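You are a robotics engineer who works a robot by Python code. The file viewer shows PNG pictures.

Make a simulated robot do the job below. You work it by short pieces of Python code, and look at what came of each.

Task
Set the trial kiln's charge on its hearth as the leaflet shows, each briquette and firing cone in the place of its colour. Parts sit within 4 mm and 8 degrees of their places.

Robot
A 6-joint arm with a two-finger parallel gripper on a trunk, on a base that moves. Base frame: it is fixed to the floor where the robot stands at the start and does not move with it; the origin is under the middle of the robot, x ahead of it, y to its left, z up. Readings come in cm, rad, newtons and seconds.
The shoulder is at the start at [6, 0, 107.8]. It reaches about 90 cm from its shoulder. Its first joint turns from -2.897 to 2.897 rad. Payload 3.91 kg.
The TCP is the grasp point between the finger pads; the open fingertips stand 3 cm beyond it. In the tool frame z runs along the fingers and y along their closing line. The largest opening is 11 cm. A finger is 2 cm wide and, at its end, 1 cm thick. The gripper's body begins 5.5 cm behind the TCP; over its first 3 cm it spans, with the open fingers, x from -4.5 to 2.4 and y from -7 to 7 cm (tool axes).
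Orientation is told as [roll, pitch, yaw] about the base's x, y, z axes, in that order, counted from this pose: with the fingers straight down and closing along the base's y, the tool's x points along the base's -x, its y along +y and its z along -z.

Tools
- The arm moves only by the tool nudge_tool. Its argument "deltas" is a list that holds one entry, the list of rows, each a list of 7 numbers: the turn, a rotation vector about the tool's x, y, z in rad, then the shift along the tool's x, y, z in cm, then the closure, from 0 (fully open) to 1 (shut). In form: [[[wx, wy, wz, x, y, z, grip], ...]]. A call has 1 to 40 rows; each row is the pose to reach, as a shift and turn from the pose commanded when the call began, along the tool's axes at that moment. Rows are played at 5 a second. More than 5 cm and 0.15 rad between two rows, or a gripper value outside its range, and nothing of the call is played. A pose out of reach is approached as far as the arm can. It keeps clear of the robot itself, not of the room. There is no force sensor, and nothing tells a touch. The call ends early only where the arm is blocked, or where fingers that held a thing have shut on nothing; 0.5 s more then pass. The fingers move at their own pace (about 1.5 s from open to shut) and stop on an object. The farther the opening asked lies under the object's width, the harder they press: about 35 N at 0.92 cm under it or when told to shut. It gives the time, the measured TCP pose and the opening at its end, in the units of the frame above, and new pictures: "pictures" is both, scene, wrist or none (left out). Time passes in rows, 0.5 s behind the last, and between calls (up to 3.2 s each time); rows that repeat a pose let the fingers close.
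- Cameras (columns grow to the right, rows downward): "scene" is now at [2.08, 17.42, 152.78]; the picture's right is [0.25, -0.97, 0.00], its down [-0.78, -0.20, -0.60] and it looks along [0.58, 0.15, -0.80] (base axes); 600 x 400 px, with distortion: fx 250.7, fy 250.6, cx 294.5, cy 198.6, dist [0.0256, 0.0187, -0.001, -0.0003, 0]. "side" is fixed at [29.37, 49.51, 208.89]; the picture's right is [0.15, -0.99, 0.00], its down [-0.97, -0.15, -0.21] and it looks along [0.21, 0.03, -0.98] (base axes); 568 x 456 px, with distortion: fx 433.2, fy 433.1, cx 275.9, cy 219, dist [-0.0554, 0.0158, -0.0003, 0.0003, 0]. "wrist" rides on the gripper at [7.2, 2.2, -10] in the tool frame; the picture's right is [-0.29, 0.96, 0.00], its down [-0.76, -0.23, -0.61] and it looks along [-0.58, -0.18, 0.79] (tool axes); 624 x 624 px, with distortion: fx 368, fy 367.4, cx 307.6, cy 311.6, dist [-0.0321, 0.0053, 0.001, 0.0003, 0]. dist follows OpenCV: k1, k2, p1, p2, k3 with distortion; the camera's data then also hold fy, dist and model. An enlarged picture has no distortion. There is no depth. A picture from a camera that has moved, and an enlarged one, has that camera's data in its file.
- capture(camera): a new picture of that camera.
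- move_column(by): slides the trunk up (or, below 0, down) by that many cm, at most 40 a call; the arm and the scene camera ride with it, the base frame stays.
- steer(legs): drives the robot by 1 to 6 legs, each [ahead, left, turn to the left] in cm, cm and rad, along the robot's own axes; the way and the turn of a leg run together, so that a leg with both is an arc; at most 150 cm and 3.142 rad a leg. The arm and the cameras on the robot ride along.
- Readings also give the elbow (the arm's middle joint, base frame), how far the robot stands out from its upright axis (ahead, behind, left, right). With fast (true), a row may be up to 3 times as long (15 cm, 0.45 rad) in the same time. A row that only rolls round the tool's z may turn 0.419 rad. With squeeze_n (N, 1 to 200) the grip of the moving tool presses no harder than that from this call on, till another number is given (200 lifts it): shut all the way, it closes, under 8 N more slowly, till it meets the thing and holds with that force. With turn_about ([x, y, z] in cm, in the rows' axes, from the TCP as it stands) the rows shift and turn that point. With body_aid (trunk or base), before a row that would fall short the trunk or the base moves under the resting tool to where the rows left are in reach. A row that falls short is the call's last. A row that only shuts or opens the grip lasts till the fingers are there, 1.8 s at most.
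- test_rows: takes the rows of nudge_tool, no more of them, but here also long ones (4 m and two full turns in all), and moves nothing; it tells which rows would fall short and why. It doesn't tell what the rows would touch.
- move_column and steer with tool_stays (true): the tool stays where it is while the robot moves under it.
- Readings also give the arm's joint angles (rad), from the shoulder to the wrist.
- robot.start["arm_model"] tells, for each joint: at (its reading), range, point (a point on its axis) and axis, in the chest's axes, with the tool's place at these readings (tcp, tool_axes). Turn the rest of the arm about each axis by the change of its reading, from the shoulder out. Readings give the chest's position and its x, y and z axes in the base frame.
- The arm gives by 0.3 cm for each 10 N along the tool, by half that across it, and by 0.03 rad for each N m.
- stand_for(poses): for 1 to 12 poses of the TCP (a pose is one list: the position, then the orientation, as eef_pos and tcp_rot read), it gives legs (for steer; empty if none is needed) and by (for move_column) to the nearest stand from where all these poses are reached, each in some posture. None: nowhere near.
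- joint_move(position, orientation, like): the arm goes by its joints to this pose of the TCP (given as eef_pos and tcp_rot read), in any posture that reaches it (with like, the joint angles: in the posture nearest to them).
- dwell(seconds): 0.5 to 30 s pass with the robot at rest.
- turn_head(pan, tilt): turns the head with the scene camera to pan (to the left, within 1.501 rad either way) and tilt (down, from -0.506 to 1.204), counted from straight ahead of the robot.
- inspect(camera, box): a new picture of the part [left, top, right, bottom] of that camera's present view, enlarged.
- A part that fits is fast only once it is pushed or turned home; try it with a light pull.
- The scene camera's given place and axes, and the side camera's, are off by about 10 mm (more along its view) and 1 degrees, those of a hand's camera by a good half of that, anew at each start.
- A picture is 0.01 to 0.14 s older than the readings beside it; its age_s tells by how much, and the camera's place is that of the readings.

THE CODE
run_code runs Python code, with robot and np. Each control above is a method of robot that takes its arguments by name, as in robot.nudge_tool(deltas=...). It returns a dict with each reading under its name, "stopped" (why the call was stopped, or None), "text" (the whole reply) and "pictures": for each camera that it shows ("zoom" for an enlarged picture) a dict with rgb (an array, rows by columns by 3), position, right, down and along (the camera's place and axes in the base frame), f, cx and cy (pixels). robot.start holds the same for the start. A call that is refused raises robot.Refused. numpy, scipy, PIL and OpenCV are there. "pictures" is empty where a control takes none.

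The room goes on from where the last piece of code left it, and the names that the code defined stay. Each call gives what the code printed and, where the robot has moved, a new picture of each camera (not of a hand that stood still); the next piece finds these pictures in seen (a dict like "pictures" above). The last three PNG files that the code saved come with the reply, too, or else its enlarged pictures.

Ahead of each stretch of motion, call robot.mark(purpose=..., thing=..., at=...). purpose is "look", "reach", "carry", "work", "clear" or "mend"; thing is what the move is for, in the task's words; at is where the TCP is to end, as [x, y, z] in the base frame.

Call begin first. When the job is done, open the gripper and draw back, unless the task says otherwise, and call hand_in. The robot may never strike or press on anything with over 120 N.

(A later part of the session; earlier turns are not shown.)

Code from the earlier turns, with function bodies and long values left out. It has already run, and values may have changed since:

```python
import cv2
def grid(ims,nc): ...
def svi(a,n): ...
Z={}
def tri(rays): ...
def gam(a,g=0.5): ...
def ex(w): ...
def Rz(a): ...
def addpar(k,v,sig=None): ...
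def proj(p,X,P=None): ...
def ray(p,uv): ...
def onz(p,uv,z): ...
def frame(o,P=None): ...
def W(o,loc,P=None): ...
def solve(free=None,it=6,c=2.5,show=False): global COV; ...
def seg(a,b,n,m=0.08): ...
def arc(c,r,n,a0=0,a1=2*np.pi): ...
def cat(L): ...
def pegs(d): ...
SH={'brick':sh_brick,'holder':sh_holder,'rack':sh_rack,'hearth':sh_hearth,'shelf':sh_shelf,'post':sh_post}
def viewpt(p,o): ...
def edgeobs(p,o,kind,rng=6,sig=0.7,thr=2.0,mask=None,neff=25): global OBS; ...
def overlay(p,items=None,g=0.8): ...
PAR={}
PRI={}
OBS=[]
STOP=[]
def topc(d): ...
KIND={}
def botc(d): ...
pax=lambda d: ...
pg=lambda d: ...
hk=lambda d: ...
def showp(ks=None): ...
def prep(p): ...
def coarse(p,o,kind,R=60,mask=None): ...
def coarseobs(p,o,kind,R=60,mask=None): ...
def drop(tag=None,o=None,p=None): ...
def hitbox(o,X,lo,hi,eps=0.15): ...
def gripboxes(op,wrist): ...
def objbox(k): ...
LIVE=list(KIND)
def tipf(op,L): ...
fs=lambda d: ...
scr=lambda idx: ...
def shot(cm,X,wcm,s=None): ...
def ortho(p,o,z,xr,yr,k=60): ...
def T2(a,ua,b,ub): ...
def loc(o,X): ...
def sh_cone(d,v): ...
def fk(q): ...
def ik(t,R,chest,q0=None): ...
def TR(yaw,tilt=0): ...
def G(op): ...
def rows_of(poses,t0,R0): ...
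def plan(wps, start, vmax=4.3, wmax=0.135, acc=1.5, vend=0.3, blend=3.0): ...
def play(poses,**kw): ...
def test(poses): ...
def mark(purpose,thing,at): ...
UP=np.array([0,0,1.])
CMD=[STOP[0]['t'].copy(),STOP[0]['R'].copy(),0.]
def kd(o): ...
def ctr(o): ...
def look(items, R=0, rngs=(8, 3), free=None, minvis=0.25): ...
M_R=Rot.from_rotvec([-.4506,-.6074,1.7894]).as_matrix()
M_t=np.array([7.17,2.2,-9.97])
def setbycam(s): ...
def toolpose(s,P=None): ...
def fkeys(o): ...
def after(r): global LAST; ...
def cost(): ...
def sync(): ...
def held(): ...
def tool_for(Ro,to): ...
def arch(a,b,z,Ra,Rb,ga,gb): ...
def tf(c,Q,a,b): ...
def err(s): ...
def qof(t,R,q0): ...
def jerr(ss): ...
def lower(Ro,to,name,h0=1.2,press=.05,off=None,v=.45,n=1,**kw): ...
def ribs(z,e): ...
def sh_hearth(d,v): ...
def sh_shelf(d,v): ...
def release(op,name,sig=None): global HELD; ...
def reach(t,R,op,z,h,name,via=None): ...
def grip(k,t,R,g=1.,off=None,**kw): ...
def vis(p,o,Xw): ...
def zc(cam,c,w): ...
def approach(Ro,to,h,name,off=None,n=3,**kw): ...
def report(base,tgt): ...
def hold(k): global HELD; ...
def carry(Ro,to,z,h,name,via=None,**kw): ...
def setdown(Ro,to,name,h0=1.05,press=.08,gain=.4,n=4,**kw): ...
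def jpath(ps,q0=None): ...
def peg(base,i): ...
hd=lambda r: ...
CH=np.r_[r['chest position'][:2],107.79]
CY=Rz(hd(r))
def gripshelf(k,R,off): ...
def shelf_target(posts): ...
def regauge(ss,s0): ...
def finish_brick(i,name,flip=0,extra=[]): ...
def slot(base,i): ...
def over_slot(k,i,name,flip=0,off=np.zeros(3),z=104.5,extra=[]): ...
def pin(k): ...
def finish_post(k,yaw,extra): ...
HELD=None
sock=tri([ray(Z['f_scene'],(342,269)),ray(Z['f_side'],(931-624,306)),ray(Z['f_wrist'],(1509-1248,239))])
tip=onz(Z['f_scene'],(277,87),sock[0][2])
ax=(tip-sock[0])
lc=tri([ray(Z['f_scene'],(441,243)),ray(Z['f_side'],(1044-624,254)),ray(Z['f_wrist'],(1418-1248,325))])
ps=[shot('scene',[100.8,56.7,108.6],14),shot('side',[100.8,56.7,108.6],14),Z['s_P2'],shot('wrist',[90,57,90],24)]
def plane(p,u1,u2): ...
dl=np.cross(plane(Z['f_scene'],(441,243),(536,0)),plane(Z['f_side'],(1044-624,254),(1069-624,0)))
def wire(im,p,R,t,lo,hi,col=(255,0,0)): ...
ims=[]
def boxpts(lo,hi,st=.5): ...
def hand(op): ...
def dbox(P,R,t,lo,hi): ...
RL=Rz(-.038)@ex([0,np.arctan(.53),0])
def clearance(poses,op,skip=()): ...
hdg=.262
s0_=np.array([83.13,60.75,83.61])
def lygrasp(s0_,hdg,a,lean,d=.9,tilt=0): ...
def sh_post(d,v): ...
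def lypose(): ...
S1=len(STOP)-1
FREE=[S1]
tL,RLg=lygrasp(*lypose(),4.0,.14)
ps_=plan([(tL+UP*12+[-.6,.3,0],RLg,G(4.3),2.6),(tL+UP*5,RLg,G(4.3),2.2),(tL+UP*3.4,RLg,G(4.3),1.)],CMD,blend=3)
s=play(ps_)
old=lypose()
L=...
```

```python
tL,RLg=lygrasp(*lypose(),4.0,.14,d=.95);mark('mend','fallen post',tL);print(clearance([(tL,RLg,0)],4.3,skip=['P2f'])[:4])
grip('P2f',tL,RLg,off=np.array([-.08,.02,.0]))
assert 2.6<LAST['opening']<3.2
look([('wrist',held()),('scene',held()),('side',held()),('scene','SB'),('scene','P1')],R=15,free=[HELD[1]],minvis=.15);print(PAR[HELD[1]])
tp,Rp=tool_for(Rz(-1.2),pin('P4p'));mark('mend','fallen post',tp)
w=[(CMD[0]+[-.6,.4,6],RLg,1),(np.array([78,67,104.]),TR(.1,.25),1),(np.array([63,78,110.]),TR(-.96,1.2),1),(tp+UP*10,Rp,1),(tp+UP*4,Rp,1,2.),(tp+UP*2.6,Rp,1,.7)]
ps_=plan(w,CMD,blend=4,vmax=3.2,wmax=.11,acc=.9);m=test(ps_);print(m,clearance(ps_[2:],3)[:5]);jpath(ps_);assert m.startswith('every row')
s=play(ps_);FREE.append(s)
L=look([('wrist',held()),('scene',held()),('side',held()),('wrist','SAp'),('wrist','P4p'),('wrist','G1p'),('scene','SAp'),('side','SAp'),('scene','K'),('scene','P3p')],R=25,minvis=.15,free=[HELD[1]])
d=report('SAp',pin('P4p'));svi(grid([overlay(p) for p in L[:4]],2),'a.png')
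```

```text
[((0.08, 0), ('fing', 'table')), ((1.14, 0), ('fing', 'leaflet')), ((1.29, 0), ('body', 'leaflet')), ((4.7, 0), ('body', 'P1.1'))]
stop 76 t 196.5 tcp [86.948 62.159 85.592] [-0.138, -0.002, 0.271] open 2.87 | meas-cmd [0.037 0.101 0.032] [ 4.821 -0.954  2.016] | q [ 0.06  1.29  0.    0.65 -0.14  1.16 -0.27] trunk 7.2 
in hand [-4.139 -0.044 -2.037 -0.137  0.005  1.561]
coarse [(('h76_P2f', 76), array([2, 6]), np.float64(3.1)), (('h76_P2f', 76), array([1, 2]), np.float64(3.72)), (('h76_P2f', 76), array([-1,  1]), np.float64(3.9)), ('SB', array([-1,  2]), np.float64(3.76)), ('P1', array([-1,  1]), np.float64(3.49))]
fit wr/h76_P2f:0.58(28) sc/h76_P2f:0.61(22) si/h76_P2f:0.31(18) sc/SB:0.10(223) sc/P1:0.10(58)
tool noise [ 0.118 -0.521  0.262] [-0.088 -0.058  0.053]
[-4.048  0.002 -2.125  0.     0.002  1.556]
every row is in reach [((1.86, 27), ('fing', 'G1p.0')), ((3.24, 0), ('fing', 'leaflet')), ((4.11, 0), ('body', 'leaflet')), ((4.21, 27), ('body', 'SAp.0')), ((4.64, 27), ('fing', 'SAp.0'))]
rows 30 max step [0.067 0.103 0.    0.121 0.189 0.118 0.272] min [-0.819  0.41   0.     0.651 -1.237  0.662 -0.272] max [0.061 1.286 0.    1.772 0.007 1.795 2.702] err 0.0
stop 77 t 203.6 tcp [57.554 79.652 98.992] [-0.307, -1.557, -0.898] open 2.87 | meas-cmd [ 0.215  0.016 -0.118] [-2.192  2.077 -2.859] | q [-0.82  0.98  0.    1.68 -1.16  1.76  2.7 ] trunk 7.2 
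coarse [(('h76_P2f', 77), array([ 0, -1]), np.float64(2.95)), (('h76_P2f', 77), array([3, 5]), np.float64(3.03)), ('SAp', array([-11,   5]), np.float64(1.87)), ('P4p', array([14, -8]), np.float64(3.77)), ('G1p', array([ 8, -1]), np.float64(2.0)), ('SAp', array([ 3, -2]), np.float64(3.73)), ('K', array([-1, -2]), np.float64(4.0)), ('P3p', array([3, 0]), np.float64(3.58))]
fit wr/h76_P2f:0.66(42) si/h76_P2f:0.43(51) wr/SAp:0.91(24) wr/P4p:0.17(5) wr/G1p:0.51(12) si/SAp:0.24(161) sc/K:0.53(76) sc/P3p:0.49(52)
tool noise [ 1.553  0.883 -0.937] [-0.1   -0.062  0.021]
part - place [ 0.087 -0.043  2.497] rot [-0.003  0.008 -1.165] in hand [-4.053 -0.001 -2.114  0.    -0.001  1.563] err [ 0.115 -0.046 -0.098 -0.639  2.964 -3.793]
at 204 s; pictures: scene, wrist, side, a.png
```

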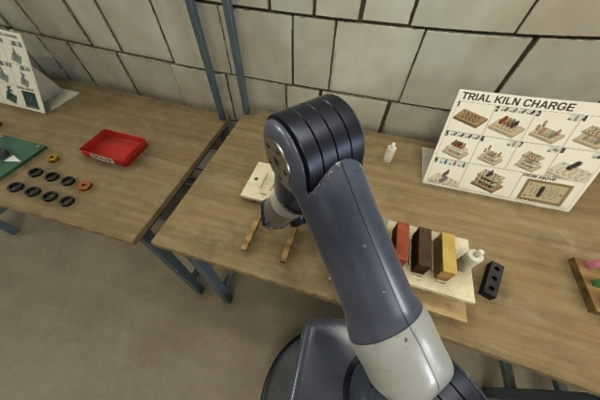

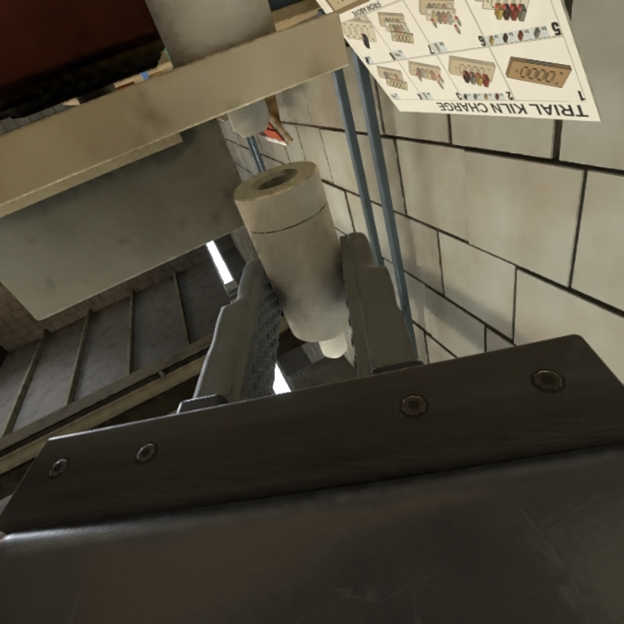

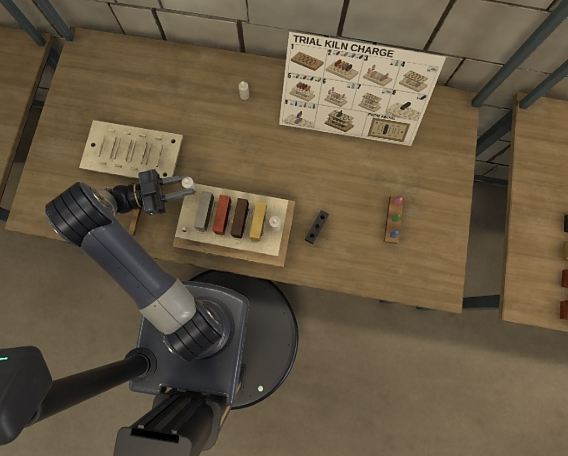

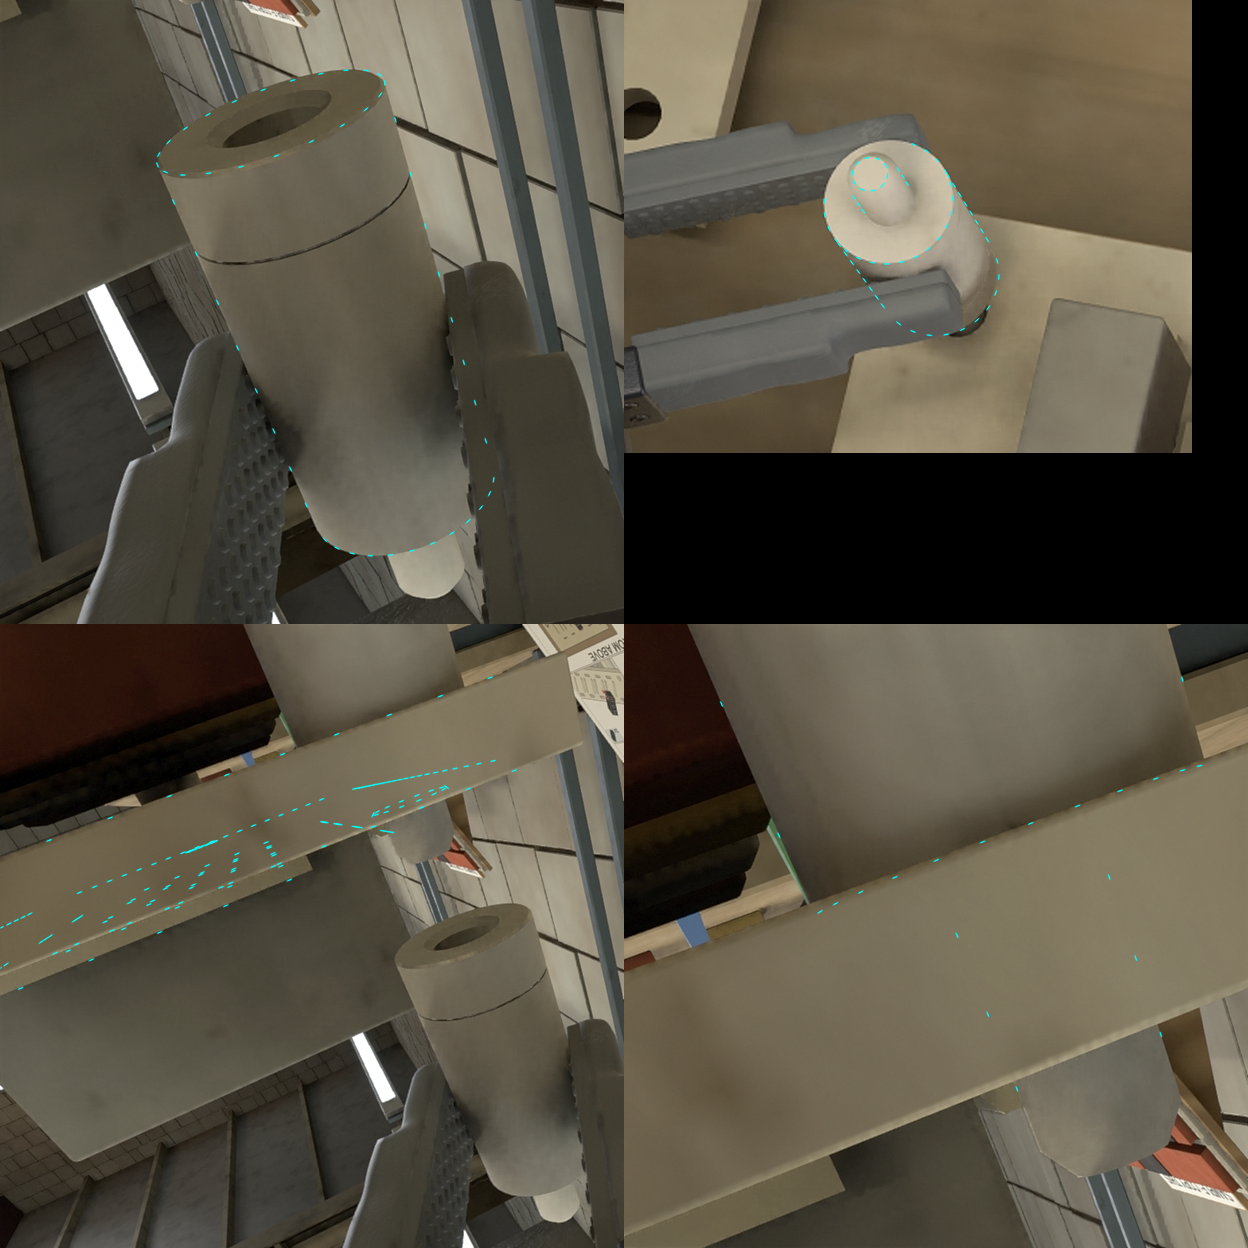

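```python
regauge(FREE,S1)
OBS[:]=[ob for ob in OBS if not(ob['tag']=='edge' and ob['p']['stop']==77 and ob['p']['cam']=='wrist' and ob['o'] in('SAp','G1p','P4p'))]
mark0=mark
def mark(purpose,thing,at): mark0('mend','fallen post',at)
setdown(Rz(-1.2),pin('P4p'),'post',h0=1.4,press=.08,n=5)
mark=mark0
L=look([('side',held()),('wrist',held()),('side','SAp')],R=15,minvis=.15,free=[HELD[1]])
d=report('SAp',pin('P4p'));svi(grid([overlay(p) for p in L[:2]],2),'a.png')
tP=W('P1',[-.6,0,6.0]);RP=TR(0,.38)
w=[(CMD[0]-CMD[1][:,2]*3.2+UP*2,CMD[1],G(4.2)),(CMD[0]-CMD[1][:,2]*4+UP*11,CMD[1],G(4.8)),(np.array([75,80,107.]),TR(-.6,.9),G(4.8)),(np.r_[tP[:2],100],RP,G(4.8),3.3),(tP+UP*6.3,RP,G(4.8))]
ps_=plan(w,[CMD[0],CMD[1],G(4.2)],blend=3,wmax=.12);print(test(ps_),clearance(ps_,4.5));Q=jpath(ps_)
```

```text
gauge [ 0.012  0.031 -0.033  0.998  0.749 -2.032] left [ 0.103 -0.077 -0.065 -1.636  2.218 -1.76 ]
stop 78 t 205.5 tcp [57.34  79.759 96.367] [2.886, -1.569, 2.201] open 2.87 | meas-cmd [ 0.055  0.081 -0.054] [-7.546 -5.268  2.828] | q [-0.82  1.06  0.    1.66 -1.16  1.75  2.76] trunk 7.2 
coarse [(('h76_P2f', 78), array([ 5, -1]), np.float64(3.15)), (('h76_P2f', 78), array([-1, -1]), np.float64(3.65)), ('SAp', array([ 3, -2]), np.float64(3.75))]
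fit si/h76_P2f:0.46(46) wr/h76_P2f:0.13(18) si/SAp:0.26(156)
tool noise [1.879 0.594 0.028] [ 0.083 -0.1   -0.025]
part - place [ 0.117  0.006 -0.147] rot [ 0.004 -0.004 -1.157] in hand [-4.055 -0.002 -2.104  0.    -0.001  1.565] err [ 0.137 -0.018 -0.079 -5.666 -4.677  2.853]
every row is in reach [((1.87, 21), ('fing', 'P1.1')), ((2.31, 0), ('fing', 'G1p.0')), ((2.5, 0), ('cam', 'battens')), ((2.62, 0), ('fing', 'SAp.0')), ((3.07, 0), ('fing', 'P4p.1')), ((3.15, 21), ('fing', 'P1.0')), ((3.72, 0), ('body', 'SAp.0'))]
rows 22 max step [0.073 0.108 0.    0.18  0.176 0.146 0.252] min [-0.896  0.595  0.     0.585 -1.265  0.658  0.023] max [-0.014  1.193  0.     1.66  -0.009  1.858  2.756] err 0.0
at 206 s; pictures: scene, wrist, side, a.png
```

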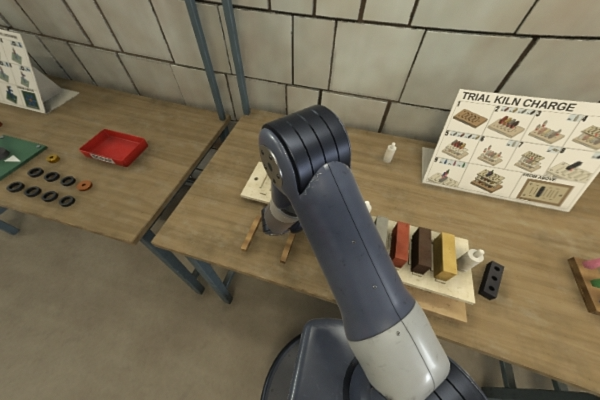

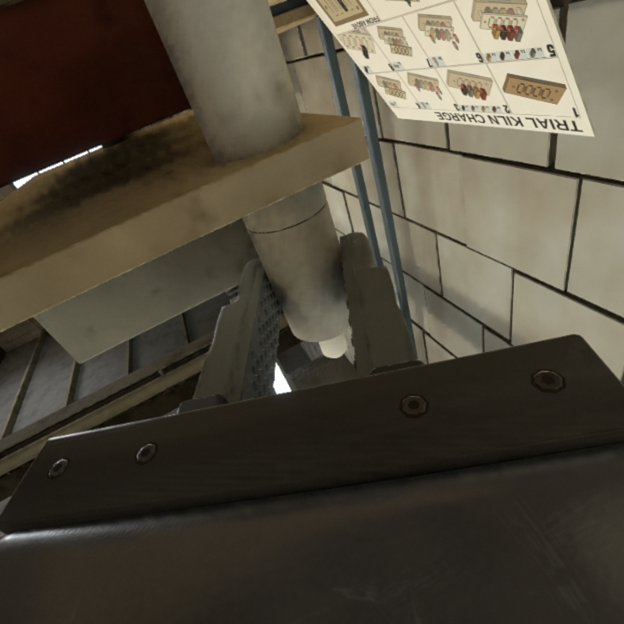

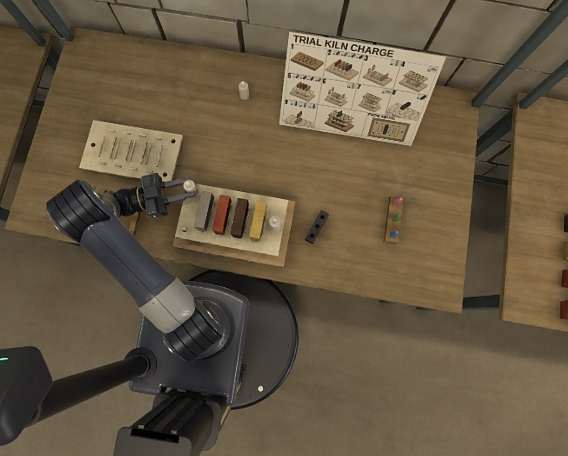

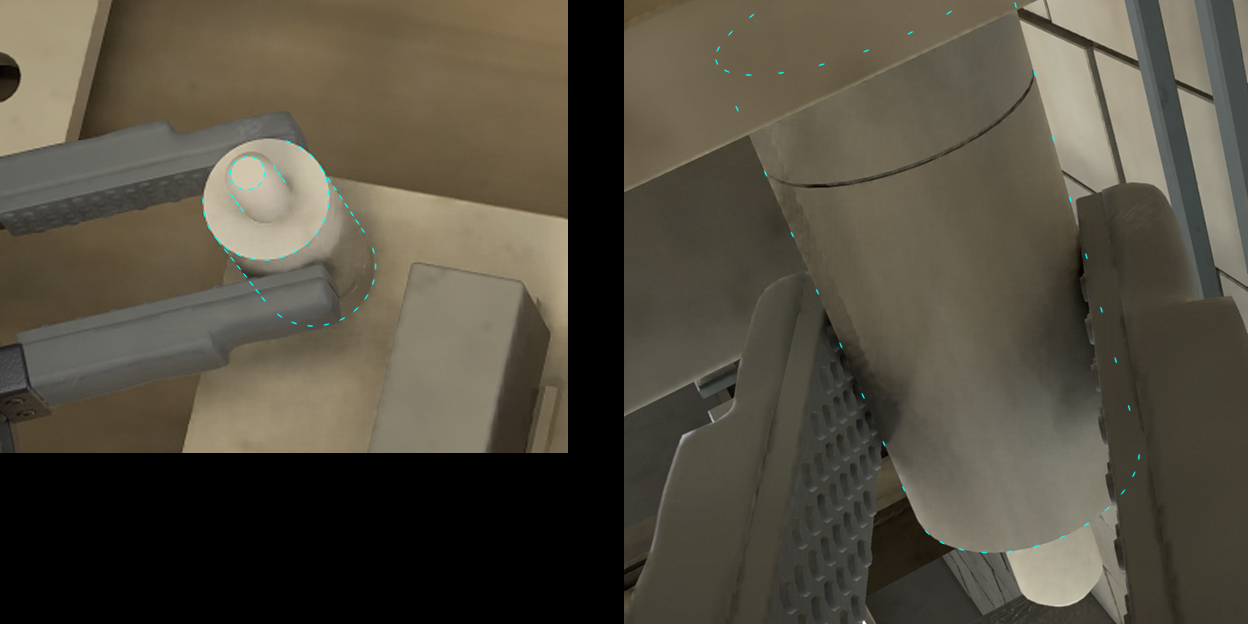

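```python
release(4.2,'post')
mark('reach','post',tP);s=play(ps_);FREE.append(s)
L=look([('wrist','P1'),('scene','P2fp'),('side','P2fp'),('scene','P3p'),('scene','SAp'),('side','SAp'),('scene','SB')],R=20,free=['P1','P2fp','P3p'])
print(loc('SAp',frame('P2fp')[1]),PAR['P2fp'],err(s));svi(grid([overlay(p) for p in L[:2]],2),'a.png')
```

```text
stop 79 t 206.1 tcp [57.364 79.698 96.251] [-0.048, -1.568, -1.148] open 4.17 | meas-cmd [ 0.079  0.02  -0.17 ] [-1.832  0.087  2.44 ] | q [-0.82  1.06  0.    1.66 -1.15  1.74  2.76] trunk 7.2 
stop 80 t 211.1 tcp [94.283 69.562 94.452] [-0.004, -0.383, 0.001] open 4.76 | meas-cmd [ 0.201 -0.008  0.064] [-3.156 -3.966  2.42 ] | q [-0.01  1.19  0.    0.61 -0.01  0.96  0.02] trunk 7.2 
coarse [('P1', array([4, 5]), np.float64(3.71)), ('P2fp', array([2, 0]), np.float64(3.11)), ('SAp', array([1, 1]), np.float64(3.82)), ('SAp', array([2, 0]), np.float64(3.54)), ('SB', array([-1,  2]), np.float64(3.77))]
fit wr/P1:0.13(61) sc/P2fp:0.24(52) sc/SAp:0.29(80) si/SAp:0.19(100) sc/SB:0.10(222)
tool noise [-0.176  0.298 -0.001] [-0.074 -0.023 -0.04 ]
[ 5.516 12.275  0.012] [58.09  77.711 10.327 -1.197  0.004  0.014] [ 0.126 -0.031  0.024 -0.003 -0.004  0.002]
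at 211 s; pictures: scene, wrist, side, a.png
```

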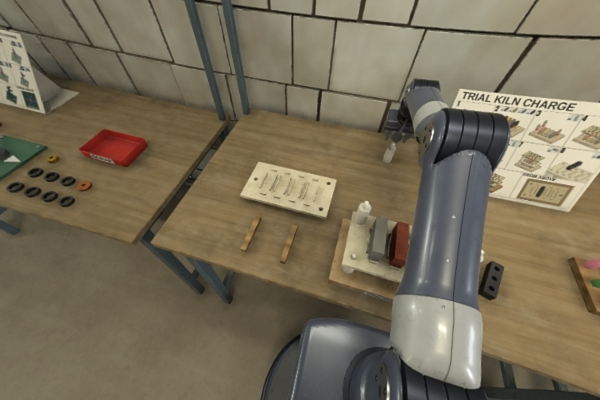

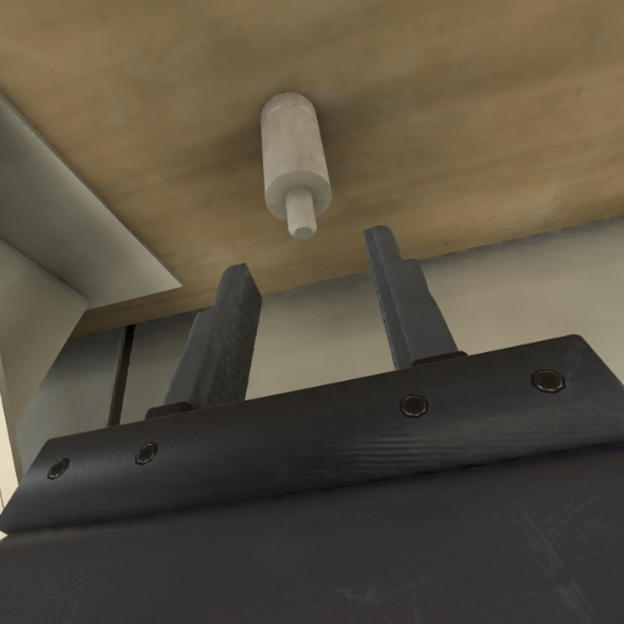

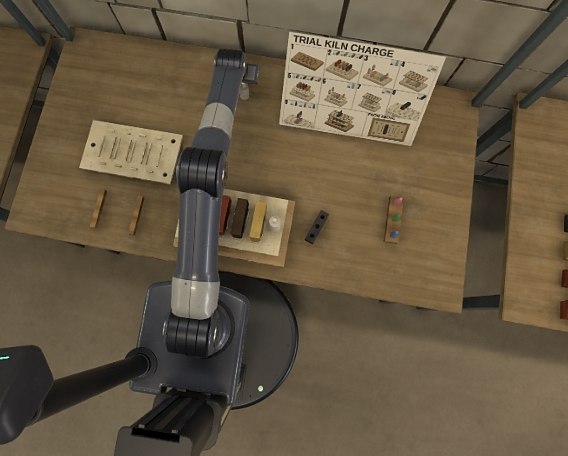

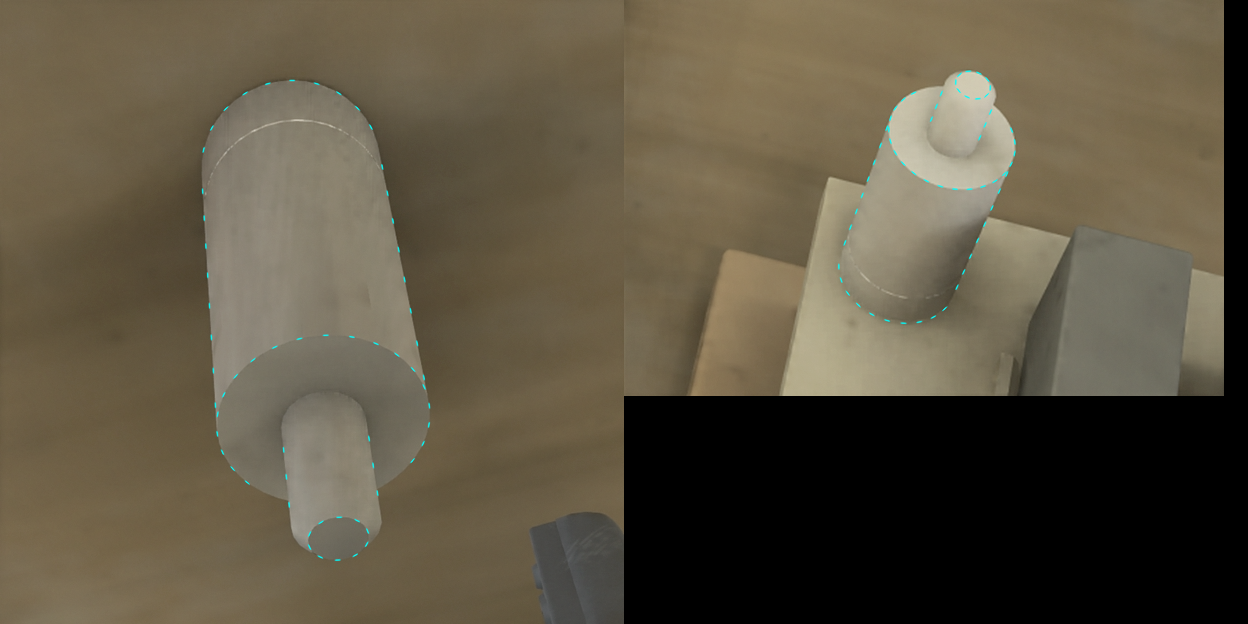

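```python
regauge(FREE,S1)
grip('P1',W('P1',[-.55,0,5.8]),RP,off=np.array([.08,0,.05]))
assert 2.5<LAST['opening']<3.2
tp,Rp=tool_for(Rz(-.8),pin('P5p'));mark('carry','post',tp)
w=[(CMD[0]+UP*8,CMD[1],1),(np.array([60,86,104.]),TR(-.6,.38),1),(tp+UP*6,Rp,1),(tp+UP*3.2,Rp,1),(tp+UP*2,Rp,1,.7)]
ps_=plan(w,CMD,blend=4,vmax=3.4,acc=.9);m=test(ps_);print(m,clearance(ps_[2:],3)[:4],clearance([(tp,Rp,0)],4.2)[:3]);jpath(ps_);assert m.startswith('every row')
s=play(ps_);FREE.append(s)
L=look([('wrist',held()),('wrist','SAp'),('scene',held()),('side',held()),('wrist','G1p'),('wrist','H'),('wrist','P2fp'),('scene','SAp'),('scene','SB')],R=20,minvis=.12,free=[HELD[1],'P2fp'])
d=report('SAp',pin('P5p'));svi(grid([overlay(p) for p in L[:2]],2),'a.png')
```

```text
gauge [ 0.034 -0.003  0.019 -0.775 -0.872  0.454] left [ 0.093 -0.028  0.005 -2.557 -2.796  1.965]
stop 81 t 213.1 tcp [94.13  69.675 87.801] [-0.005, -0.383, 0.001] open 2.91 | meas-cmd [ 0.08   0.107 -0.037] [-3.193 -1.9    2.774] | q [-0.02  1.28  0.    0.64 -0.01  0.84  0.02] trunk 7.2 
in hand [-1.619 -0.09  -5.507 -0.003  0.003  0.382]
every row is in reach [((1.33, 20), ('fing', 'G1p.0')), ((3.08, 13), ('fing', 'P2fp.1')), ((3.62, 20), ('fing', 'SAp.0')), ((3.74, 13), ('fing', 'P2fp.0'))] [((1.17, 0), ('fing', 'G1p.0')), ((1.62, 0), ('fing', 'SAp.0')), ((2.17, 0), ('fing', 'P5p.1'))]
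rows 23 max step [0.069 0.097 0.    0.156 0.05  0.056 0.131] min [-0.665  0.092  0.     0.627 -0.515  0.767  0.024] max [-0.014  1.279  0.     2.167 -0.01   0.966  1.82 ] err 0.0
stop 82 t 218.1 tcp [ 46.852  78.336 100.019] [-0.001, -0.383, -0.802] open 2.9 | meas-cmd [ 0.081 -0.111 -0.138] [-1.066  0.671 -2.079] | q [-0.66  0.15  0.    2.17 -0.52  0.85  1.82] trunk 7.2 
coarse [(('h81_P1', 82), array([0, 4]), np.float64(3.3)), ('SAp', array([0, 0]), np.float64(3.34)), (('h81_P1', 82), array([17, 20]), np.float64(2.15)), ('H', array([-2,  2]), np.float64(3.9)), ('P2fp', array([-4,  0]), np.float64(3.67)), ('SB', array([0, 0]), np.float64(3.75))]
fit wr/h81_P1:0.13(39) wr/SAp:0.30(103) wr/H:0.30(68) wr/P2fp:0.22(45) sc/SB:0.10(129)
tool noise [ 2.055 -0.36   1.524] [0.011 0.046 0.042]
part - place [ 0.108 -0.1    1.9  ] rot [ 0.001  0.003 -0.76 ] in hand [-1.582 -0.017 -5.525  0.    -0.002  0.384] err [ 0.092 -0.065 -0.097  0.989  0.312 -0.554]
at 218 s; pictures: scene, wrist, side, a.png
```

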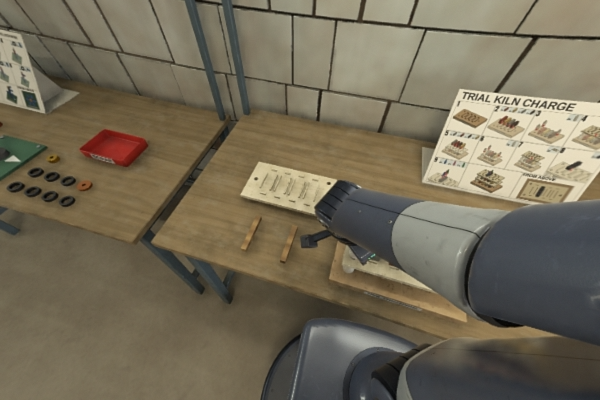

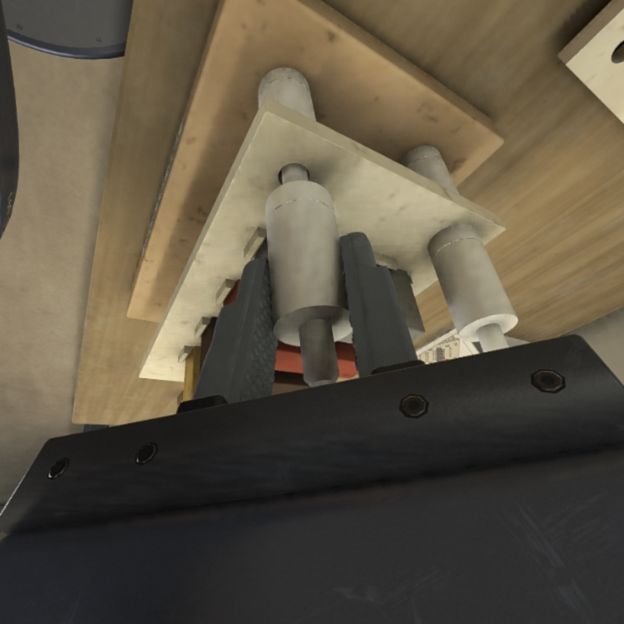

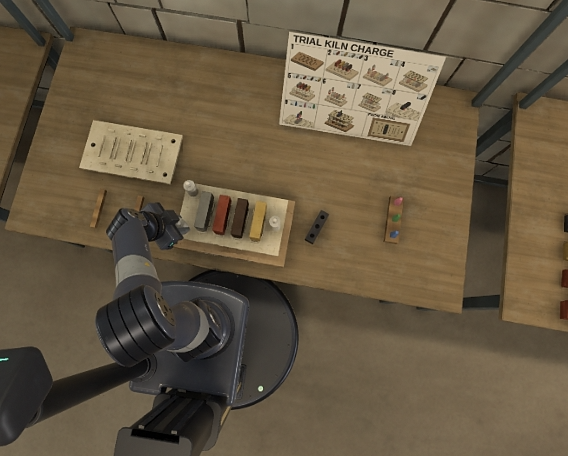

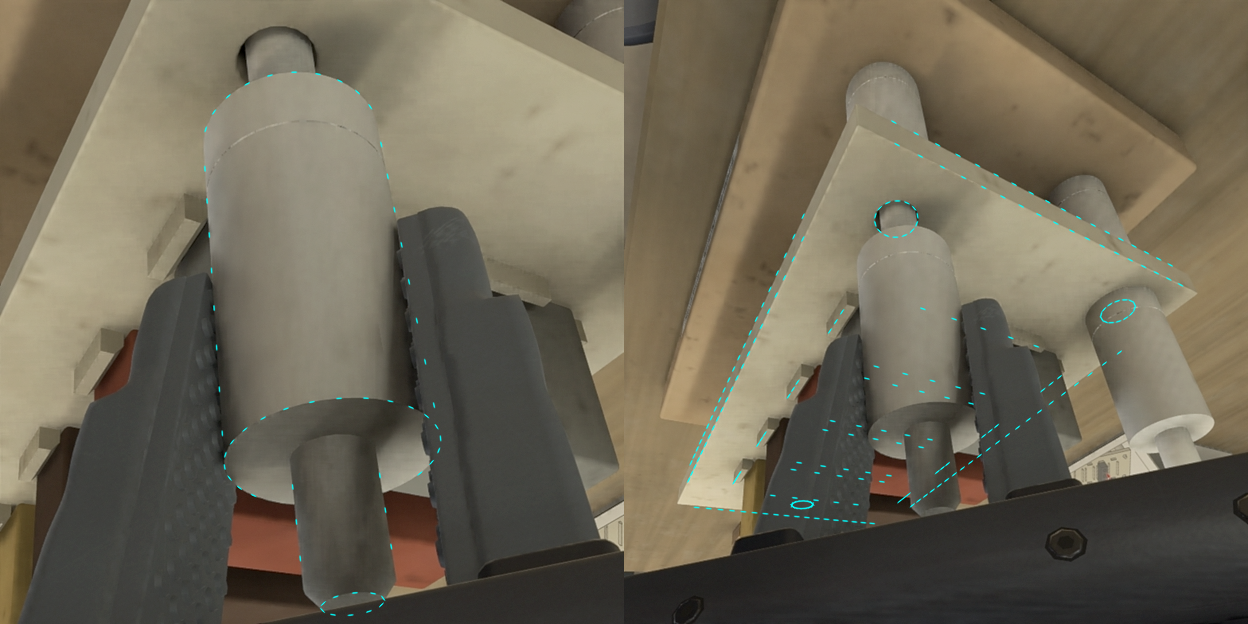

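```python
im0=finish_post('P5p',-.8,[('wrist','H'),('wrist','P2fp')])
tS=W('SB',[0,0,3.0]);RS=TR(PAR['SB'][3]-np.pi-np.pi/2);mark('reach','shelf',tS)
w=[(CMD[0]-CMD[1][:,2]*8.5,CMD[1],CMD[2]),(np.array([56,92,105.]),TR(-1.25,.15),G(6.5)),(tS+UP*8,RS,G(8.4)),(tS+UP*2.4,RS,G(8.4)),(tS+UP*1.2,RS,G(8.4),.7)]
ps_=plan(w,CMD,blend=3);m=test(ps_);print(m,clearance(ps_[2:-3],6)[:3]);assert m.startswith('every row')
s=play(ps_);FREE.append(s)
L=look([('wrist','SB'),('side','P1p'),('side','P2fp'),('side','P3p'),('scene','P1p'),('scene','P2fp'),('scene','P3p'),('scene','SB'),('side','SB'),('side','SAp'),('scene','K'),('scene','SAp')],R=20,minvis=.15,free=['P1p','P2fp','P3p'])
print(loc('SB',toolpose(s)[1]),err(s))
for k in('P2fp','P1p','P3p'): print(k,loc('SAp',frame(k)[1]),PAR[k])
svi(grid([overlay(p) for p in L[:4]],2),'a.png')
```

```text
stop 83 t 219.9 tcp [46.683 78.647 98.181] [0.004, -0.384, -0.802] open 2.9 | meas-cmd [-0.019  0.129  0.101] [-0.408 -0.748 -0.668] | q [-0.67  0.21  0.    2.2  -0.56  0.78  1.88] trunk 7.2 
coarse [(('h81_P1', 83), array([1, 0]), np.float64(3.31)), ('SAp', array([ 1, -2]), np.float64(3.42)), ('H', array([ 0, -1]), np.float64(3.92)), ('P2fp', array([  7, -12]), np.float64(3.88))]
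fit wr/h81_P1:0.09(40) wr/SAp:0.37(87) wr/H:0.29(72) wr/P2fp:0.51(22)
tool noise [ 2.613 -0.577  0.809] [-0.001 -0.138 -0.022]
part - place [-0.047  0.023 -0.008] rot [ 0.004  0.002 -0.759] in hand [-1.579 -0.018 -5.534  0.    -0.001  0.385] err [-0.02  -0.009  0.079  2.206 -1.324  0.14 ]
stop 84 t 220.5 tcp [46.592 78.494 98.004] [0.002, -0.384, -0.802] open 4.21 | meas-cmd [-0.11  -0.024 -0.075] [ 0.781 -1.481 -2.477] | q [-0.67  0.21  0.    2.2  -0.56  0.78  1.89] trunk 7.2 
every row is in reach [((2.84, 0), ('fing', 'P1p.1')), ((3.47, 9), ('fing', 'SB.0')), ((4.1, 0), ('fing', 'P1p.0'))]
stop 85 t 224.0 tcp [ 70.059 101.012  89.009] [0.0, -0.002, -1.608] open 8.35 | meas-cmd [ 0.045  0.014 -0.188] [-1.457 -1.778 -0.236] | q [-0.59  1.05  0.    1.02 -0.    1.07  2.2 ] trunk 7.2 
coarse [('SB', array([ 0, -2]), np.float64(3.98)), ('P1p', array([-1,  1]), np.float64(2.86)), ('P2fp', array([-1,  3]), np.float64(2.66)), ('P3p', array([-1,  0]), np.float64(3.48)), ('P3p', array([3, 0]), np.float64(3.48)), ('SB', array([-1,  2]), np.float64(3.83)), ('SB', array([1, 1]), np.float64(3.93)), ('SAp', array([2, 2]), np.float64(3.73)), ('K', array([-1, -2]), np.float64(4.0))]
fit wr/SB:0.07(64) si/P1p:0.28(48) si/P2fp:0.27(51) si/P3p:0.27(60) sc/P3p:0.37(54) sc/SB:0.17(135) si/SB:0.28(112) si/SAp:0.27(145) sc/K:0.40(76)
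tool noise [-0.148  0.     0.208] [-0.012 -0.069  0.03 ]
[-0.035  0.054  4.042] [ 0.033 -0.055 -0.158 -0.002 -0.002 -0.   ]
P2fp [ 5.565 12.274  0.042] [58.139 77.708 10.357 -1.197  0.001  0.001]
P1p [-5.497 12.214 -0.108] [47.084 78.097 10.219 -0.8   -0.003  0.002]
P3p [ -0.004 -12.213  -0.053] [51.58  53.467 10.305  1.297 -0.     0.002]
at 224 s; pictures: scene, wrist, side, a.png
```

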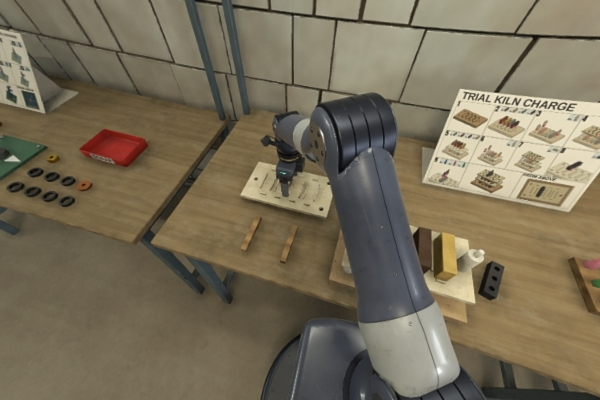

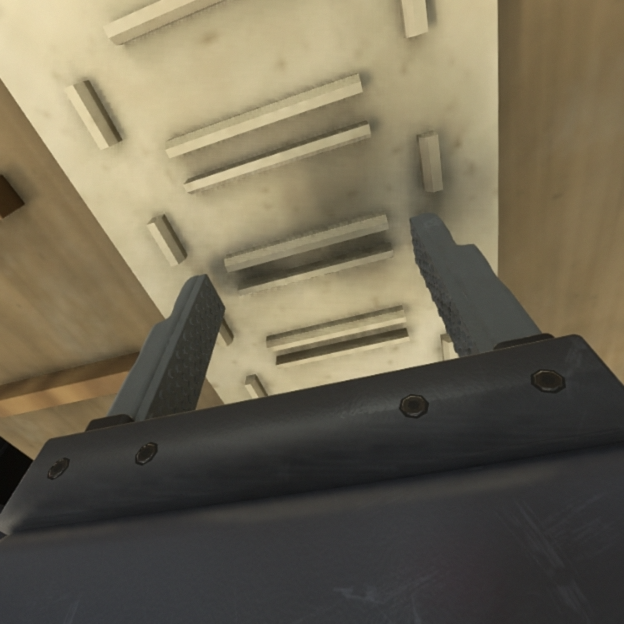

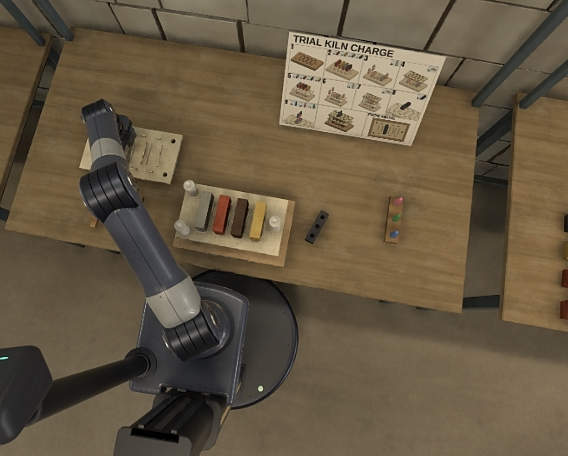

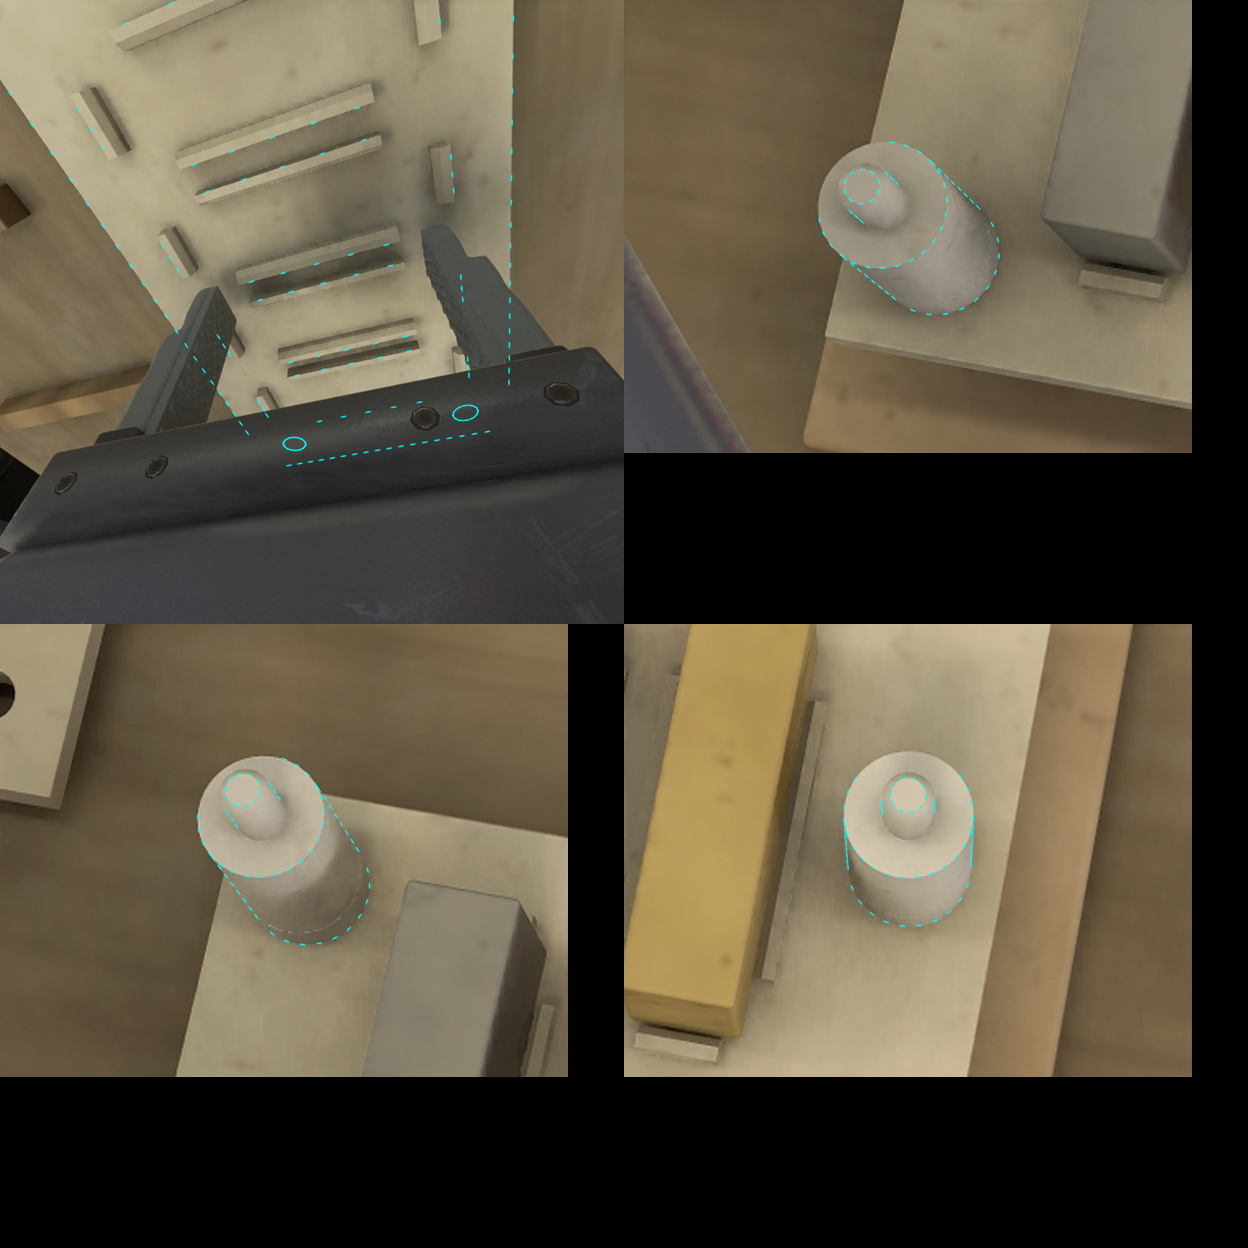

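```python
for k in('P2fp','P1p','P3p'):
    PRI[k][0][[2,4,5]]=[PAR['SAp'][2]+.01,0,0];PRI[k][1][[2,4,5]]=[.02,.002,.002]
solve(['P2fp','P1p','P3p']);Rs,ts=shelf_target(['P2fp','P1p','P3p'])
gripshelf('SB',RS,np.array([.02,-.03,-.03]))
assert 6.5<LAST['opening']<7.2 and -3.15<PAR[HELD[1]][2] and abs(PAR[HELD[1]][0])<.25
mark('carry','shelf',ts+UP*3)
y0=PAR['SB'][3]-1.5*np.pi
w=[(CMD[0]+UP*4,RS,1),(np.r_[CMD[0][:2]+[-.5,-1],106.],TR(y0+2.3),1)]
ps_=plan(w,CMD,blend=2,vmax=3.2,wmax=.125,acc=.6);print(len(ps_),test(ps_))
s=play(ps_);FREE.append(s)
L=look([('wrist',held()),('scene',held()),('side',held()),('scene','K'),('scene','P3p')],R=15,free=[HELD[1]],minvis=.1)
print(PAR[HELD[1]],PRI[HELD[1]][0],err(s));svi(grid([overlay(p) for p in L[1:3]],2),'a.png')
```

```text
pins [[ 0.043  0.047  0.018]
 [-0.027 -0.02   0.009]
 [-0.015 -0.026 -0.027]] -0.04086870364632751 [-0.016  0.019 17.678]
stop 86 t 225.8 tcp [ 70.072 101.039  88.082] [0.0, 0.0, -1.608] open 6.98 | meas-cmd [0.078 0.012 0.155] [-2.569  0.38   0.417] | q [-0.59  1.07  0.    1.02  0.    1.05  2.2 ] trunk 7.2 
coarse [('SB', array([1, 1]), np.float64(3.88))]
fit wr/SB:0.10(57)
tool noise [ 0.324 -0.105  0.007] [-0.03  -0.008 -0.068]
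[-0.027 -0.035  3.017]
in hand [ 0.028 -0.026 -3.017 -1.571  0.     0.002]
24 every row is in reach
stop 87 t 231.6 tcp [ 69.542 100.024 105.854] [-0.001, 0.001, 0.687] open 6.98 | meas-cmd [ 0.048 -0.004 -0.146] [ 0.223 -0.032 -4.072] | q [-0.58  0.82  0.    0.92  0.    1.41 -0.1 ] trunk 7.2 
coarse [(('h86_SB', 87), array([0, 0]), np.float64(3.89)), (('h86_SB', 87), array([ 1, -1]), np.float64(3.79)), (('h86_SB', 87), array([1, 1]), np.float64(3.88)), ('K', array([-1, -2]), np.float64(4.0)), ('P3p', array([4, 0]), np.float64(3.52))]
fit wr/h86_SB:0.13(57) sc/h86_SB:0.12(165) si/h86_SB:0.28(114) sc/K:0.44(76) sc/P3p:0.32(27)
tool noise [-0.108 -0.185  0.303] [ 0.052  0.034 -0.061]
[ 0.033 -0.006 -3.017 -1.57  -0.002  0.   ] [ 0.028  0.    -3.017 -1.571  0.     0.002] [ 0.1    0.031 -0.207  0.    -0.    -0.004]
at 232 s; pictures: scene, wrist, side, a.png
```

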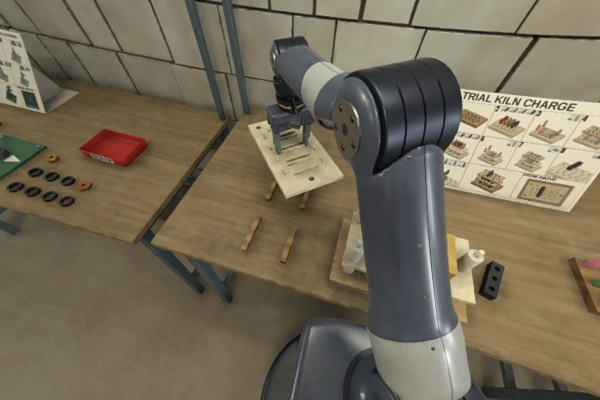

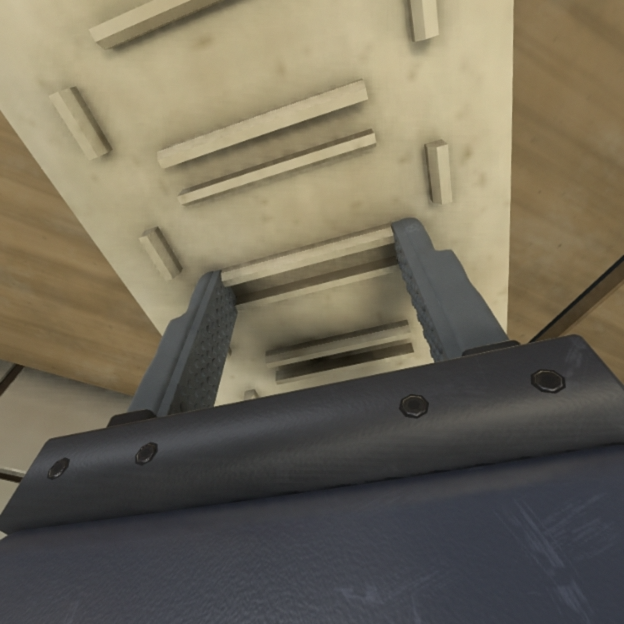

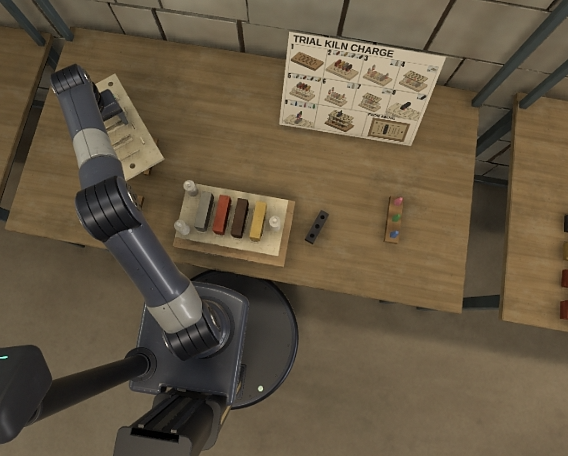

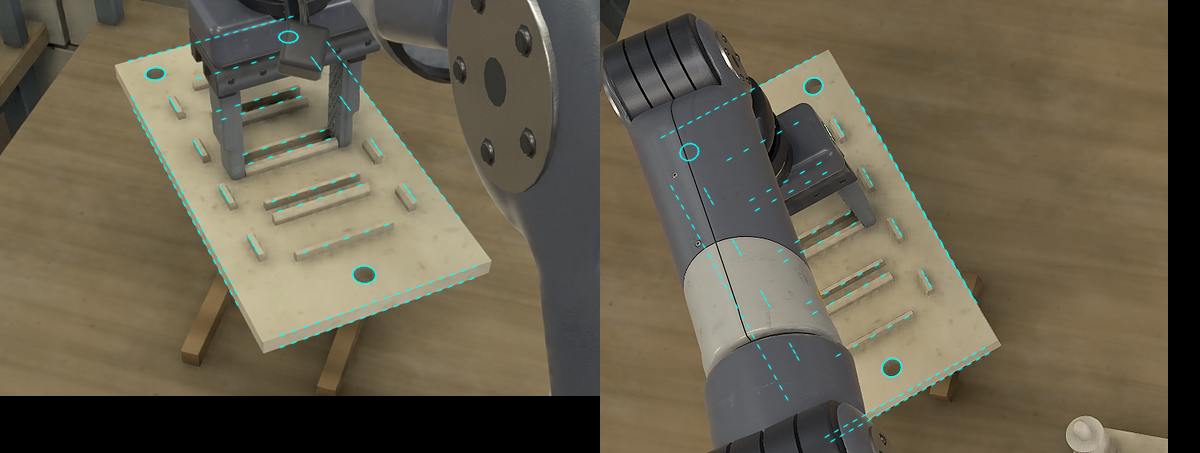

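```python
tp,Rp=tool_for(Rs,ts);mark('carry','shelf',tp)
w=[(np.r_[CMD[0][:2]+[-1.5,-3],109.],Rz(.15)@CMD[1],1),(np.r_[tp[:2],109.],Rp,1),(tp+UP*4.2,Rp,1),(tp+UP*3.0,Rp,1,.7)]
ps_=plan(w,CMD,blend=3,vmax=3.2,wmax=.125,acc=.7);m=test(ps_);assert m.startswith('every row')
s=play(ps_);FREE.append(s)
L=look([('wrist',held()),('scene',held()),('side',held()),('scene','H'),('scene','SAp'),('side','H')],R=15,free=[HELD[1]],minvis=.08)
d=report('H',ts);svi(grid([overlay(p) for p in L[1:3]],2),'a.png')
```

```text
stop 88 t 236.2 tcp [ 52.092  65.771 105.606] [0.004, 0.002, 1.522] open 6.98 | meas-cmd [-0.015  0.121 -0.176] [ 0.777  3.891 -4.112] | q [ 0.09  0.14  0.    1.91  0.    1.1  -1.61] trunk 7.2 
coarse [(('h86_SB', 88), array([0, 1]), np.float64(3.71)), (('h86_SB', 88), array([0, 1]), np.float64(3.84)), (('h86_SB', 88), array([-1, -1]), np.float64(3.98)), ('H', array([ 1, -1]), np.float64(3.99)), ('SAp', array([ 0, -2]), np.float64(3.58)), ('H', array([-2,  0]), np.float64(4.0))]
fit wr/h86_SB:0.13(54) sc/h86_SB:0.15(192) si/h86_SB:0.19(96) sc/H:0.42(88) sc/SAp:0.41(89) si/H:0.22(62)
tool noise [-0.159  0.11  -0.293] [0.013 0.007 0.053]
part - place [-0.017  0.128  2.878] rot [ 0.     0.005 -0.006] in hand [ 0.031 -0.008 -3.015 -1.571 -0.001  0.001] err [-0.002  0.128 -0.123  0.617  4.001 -4.405]
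at 236 s; pictures: scene, wrist, side, a.png
```

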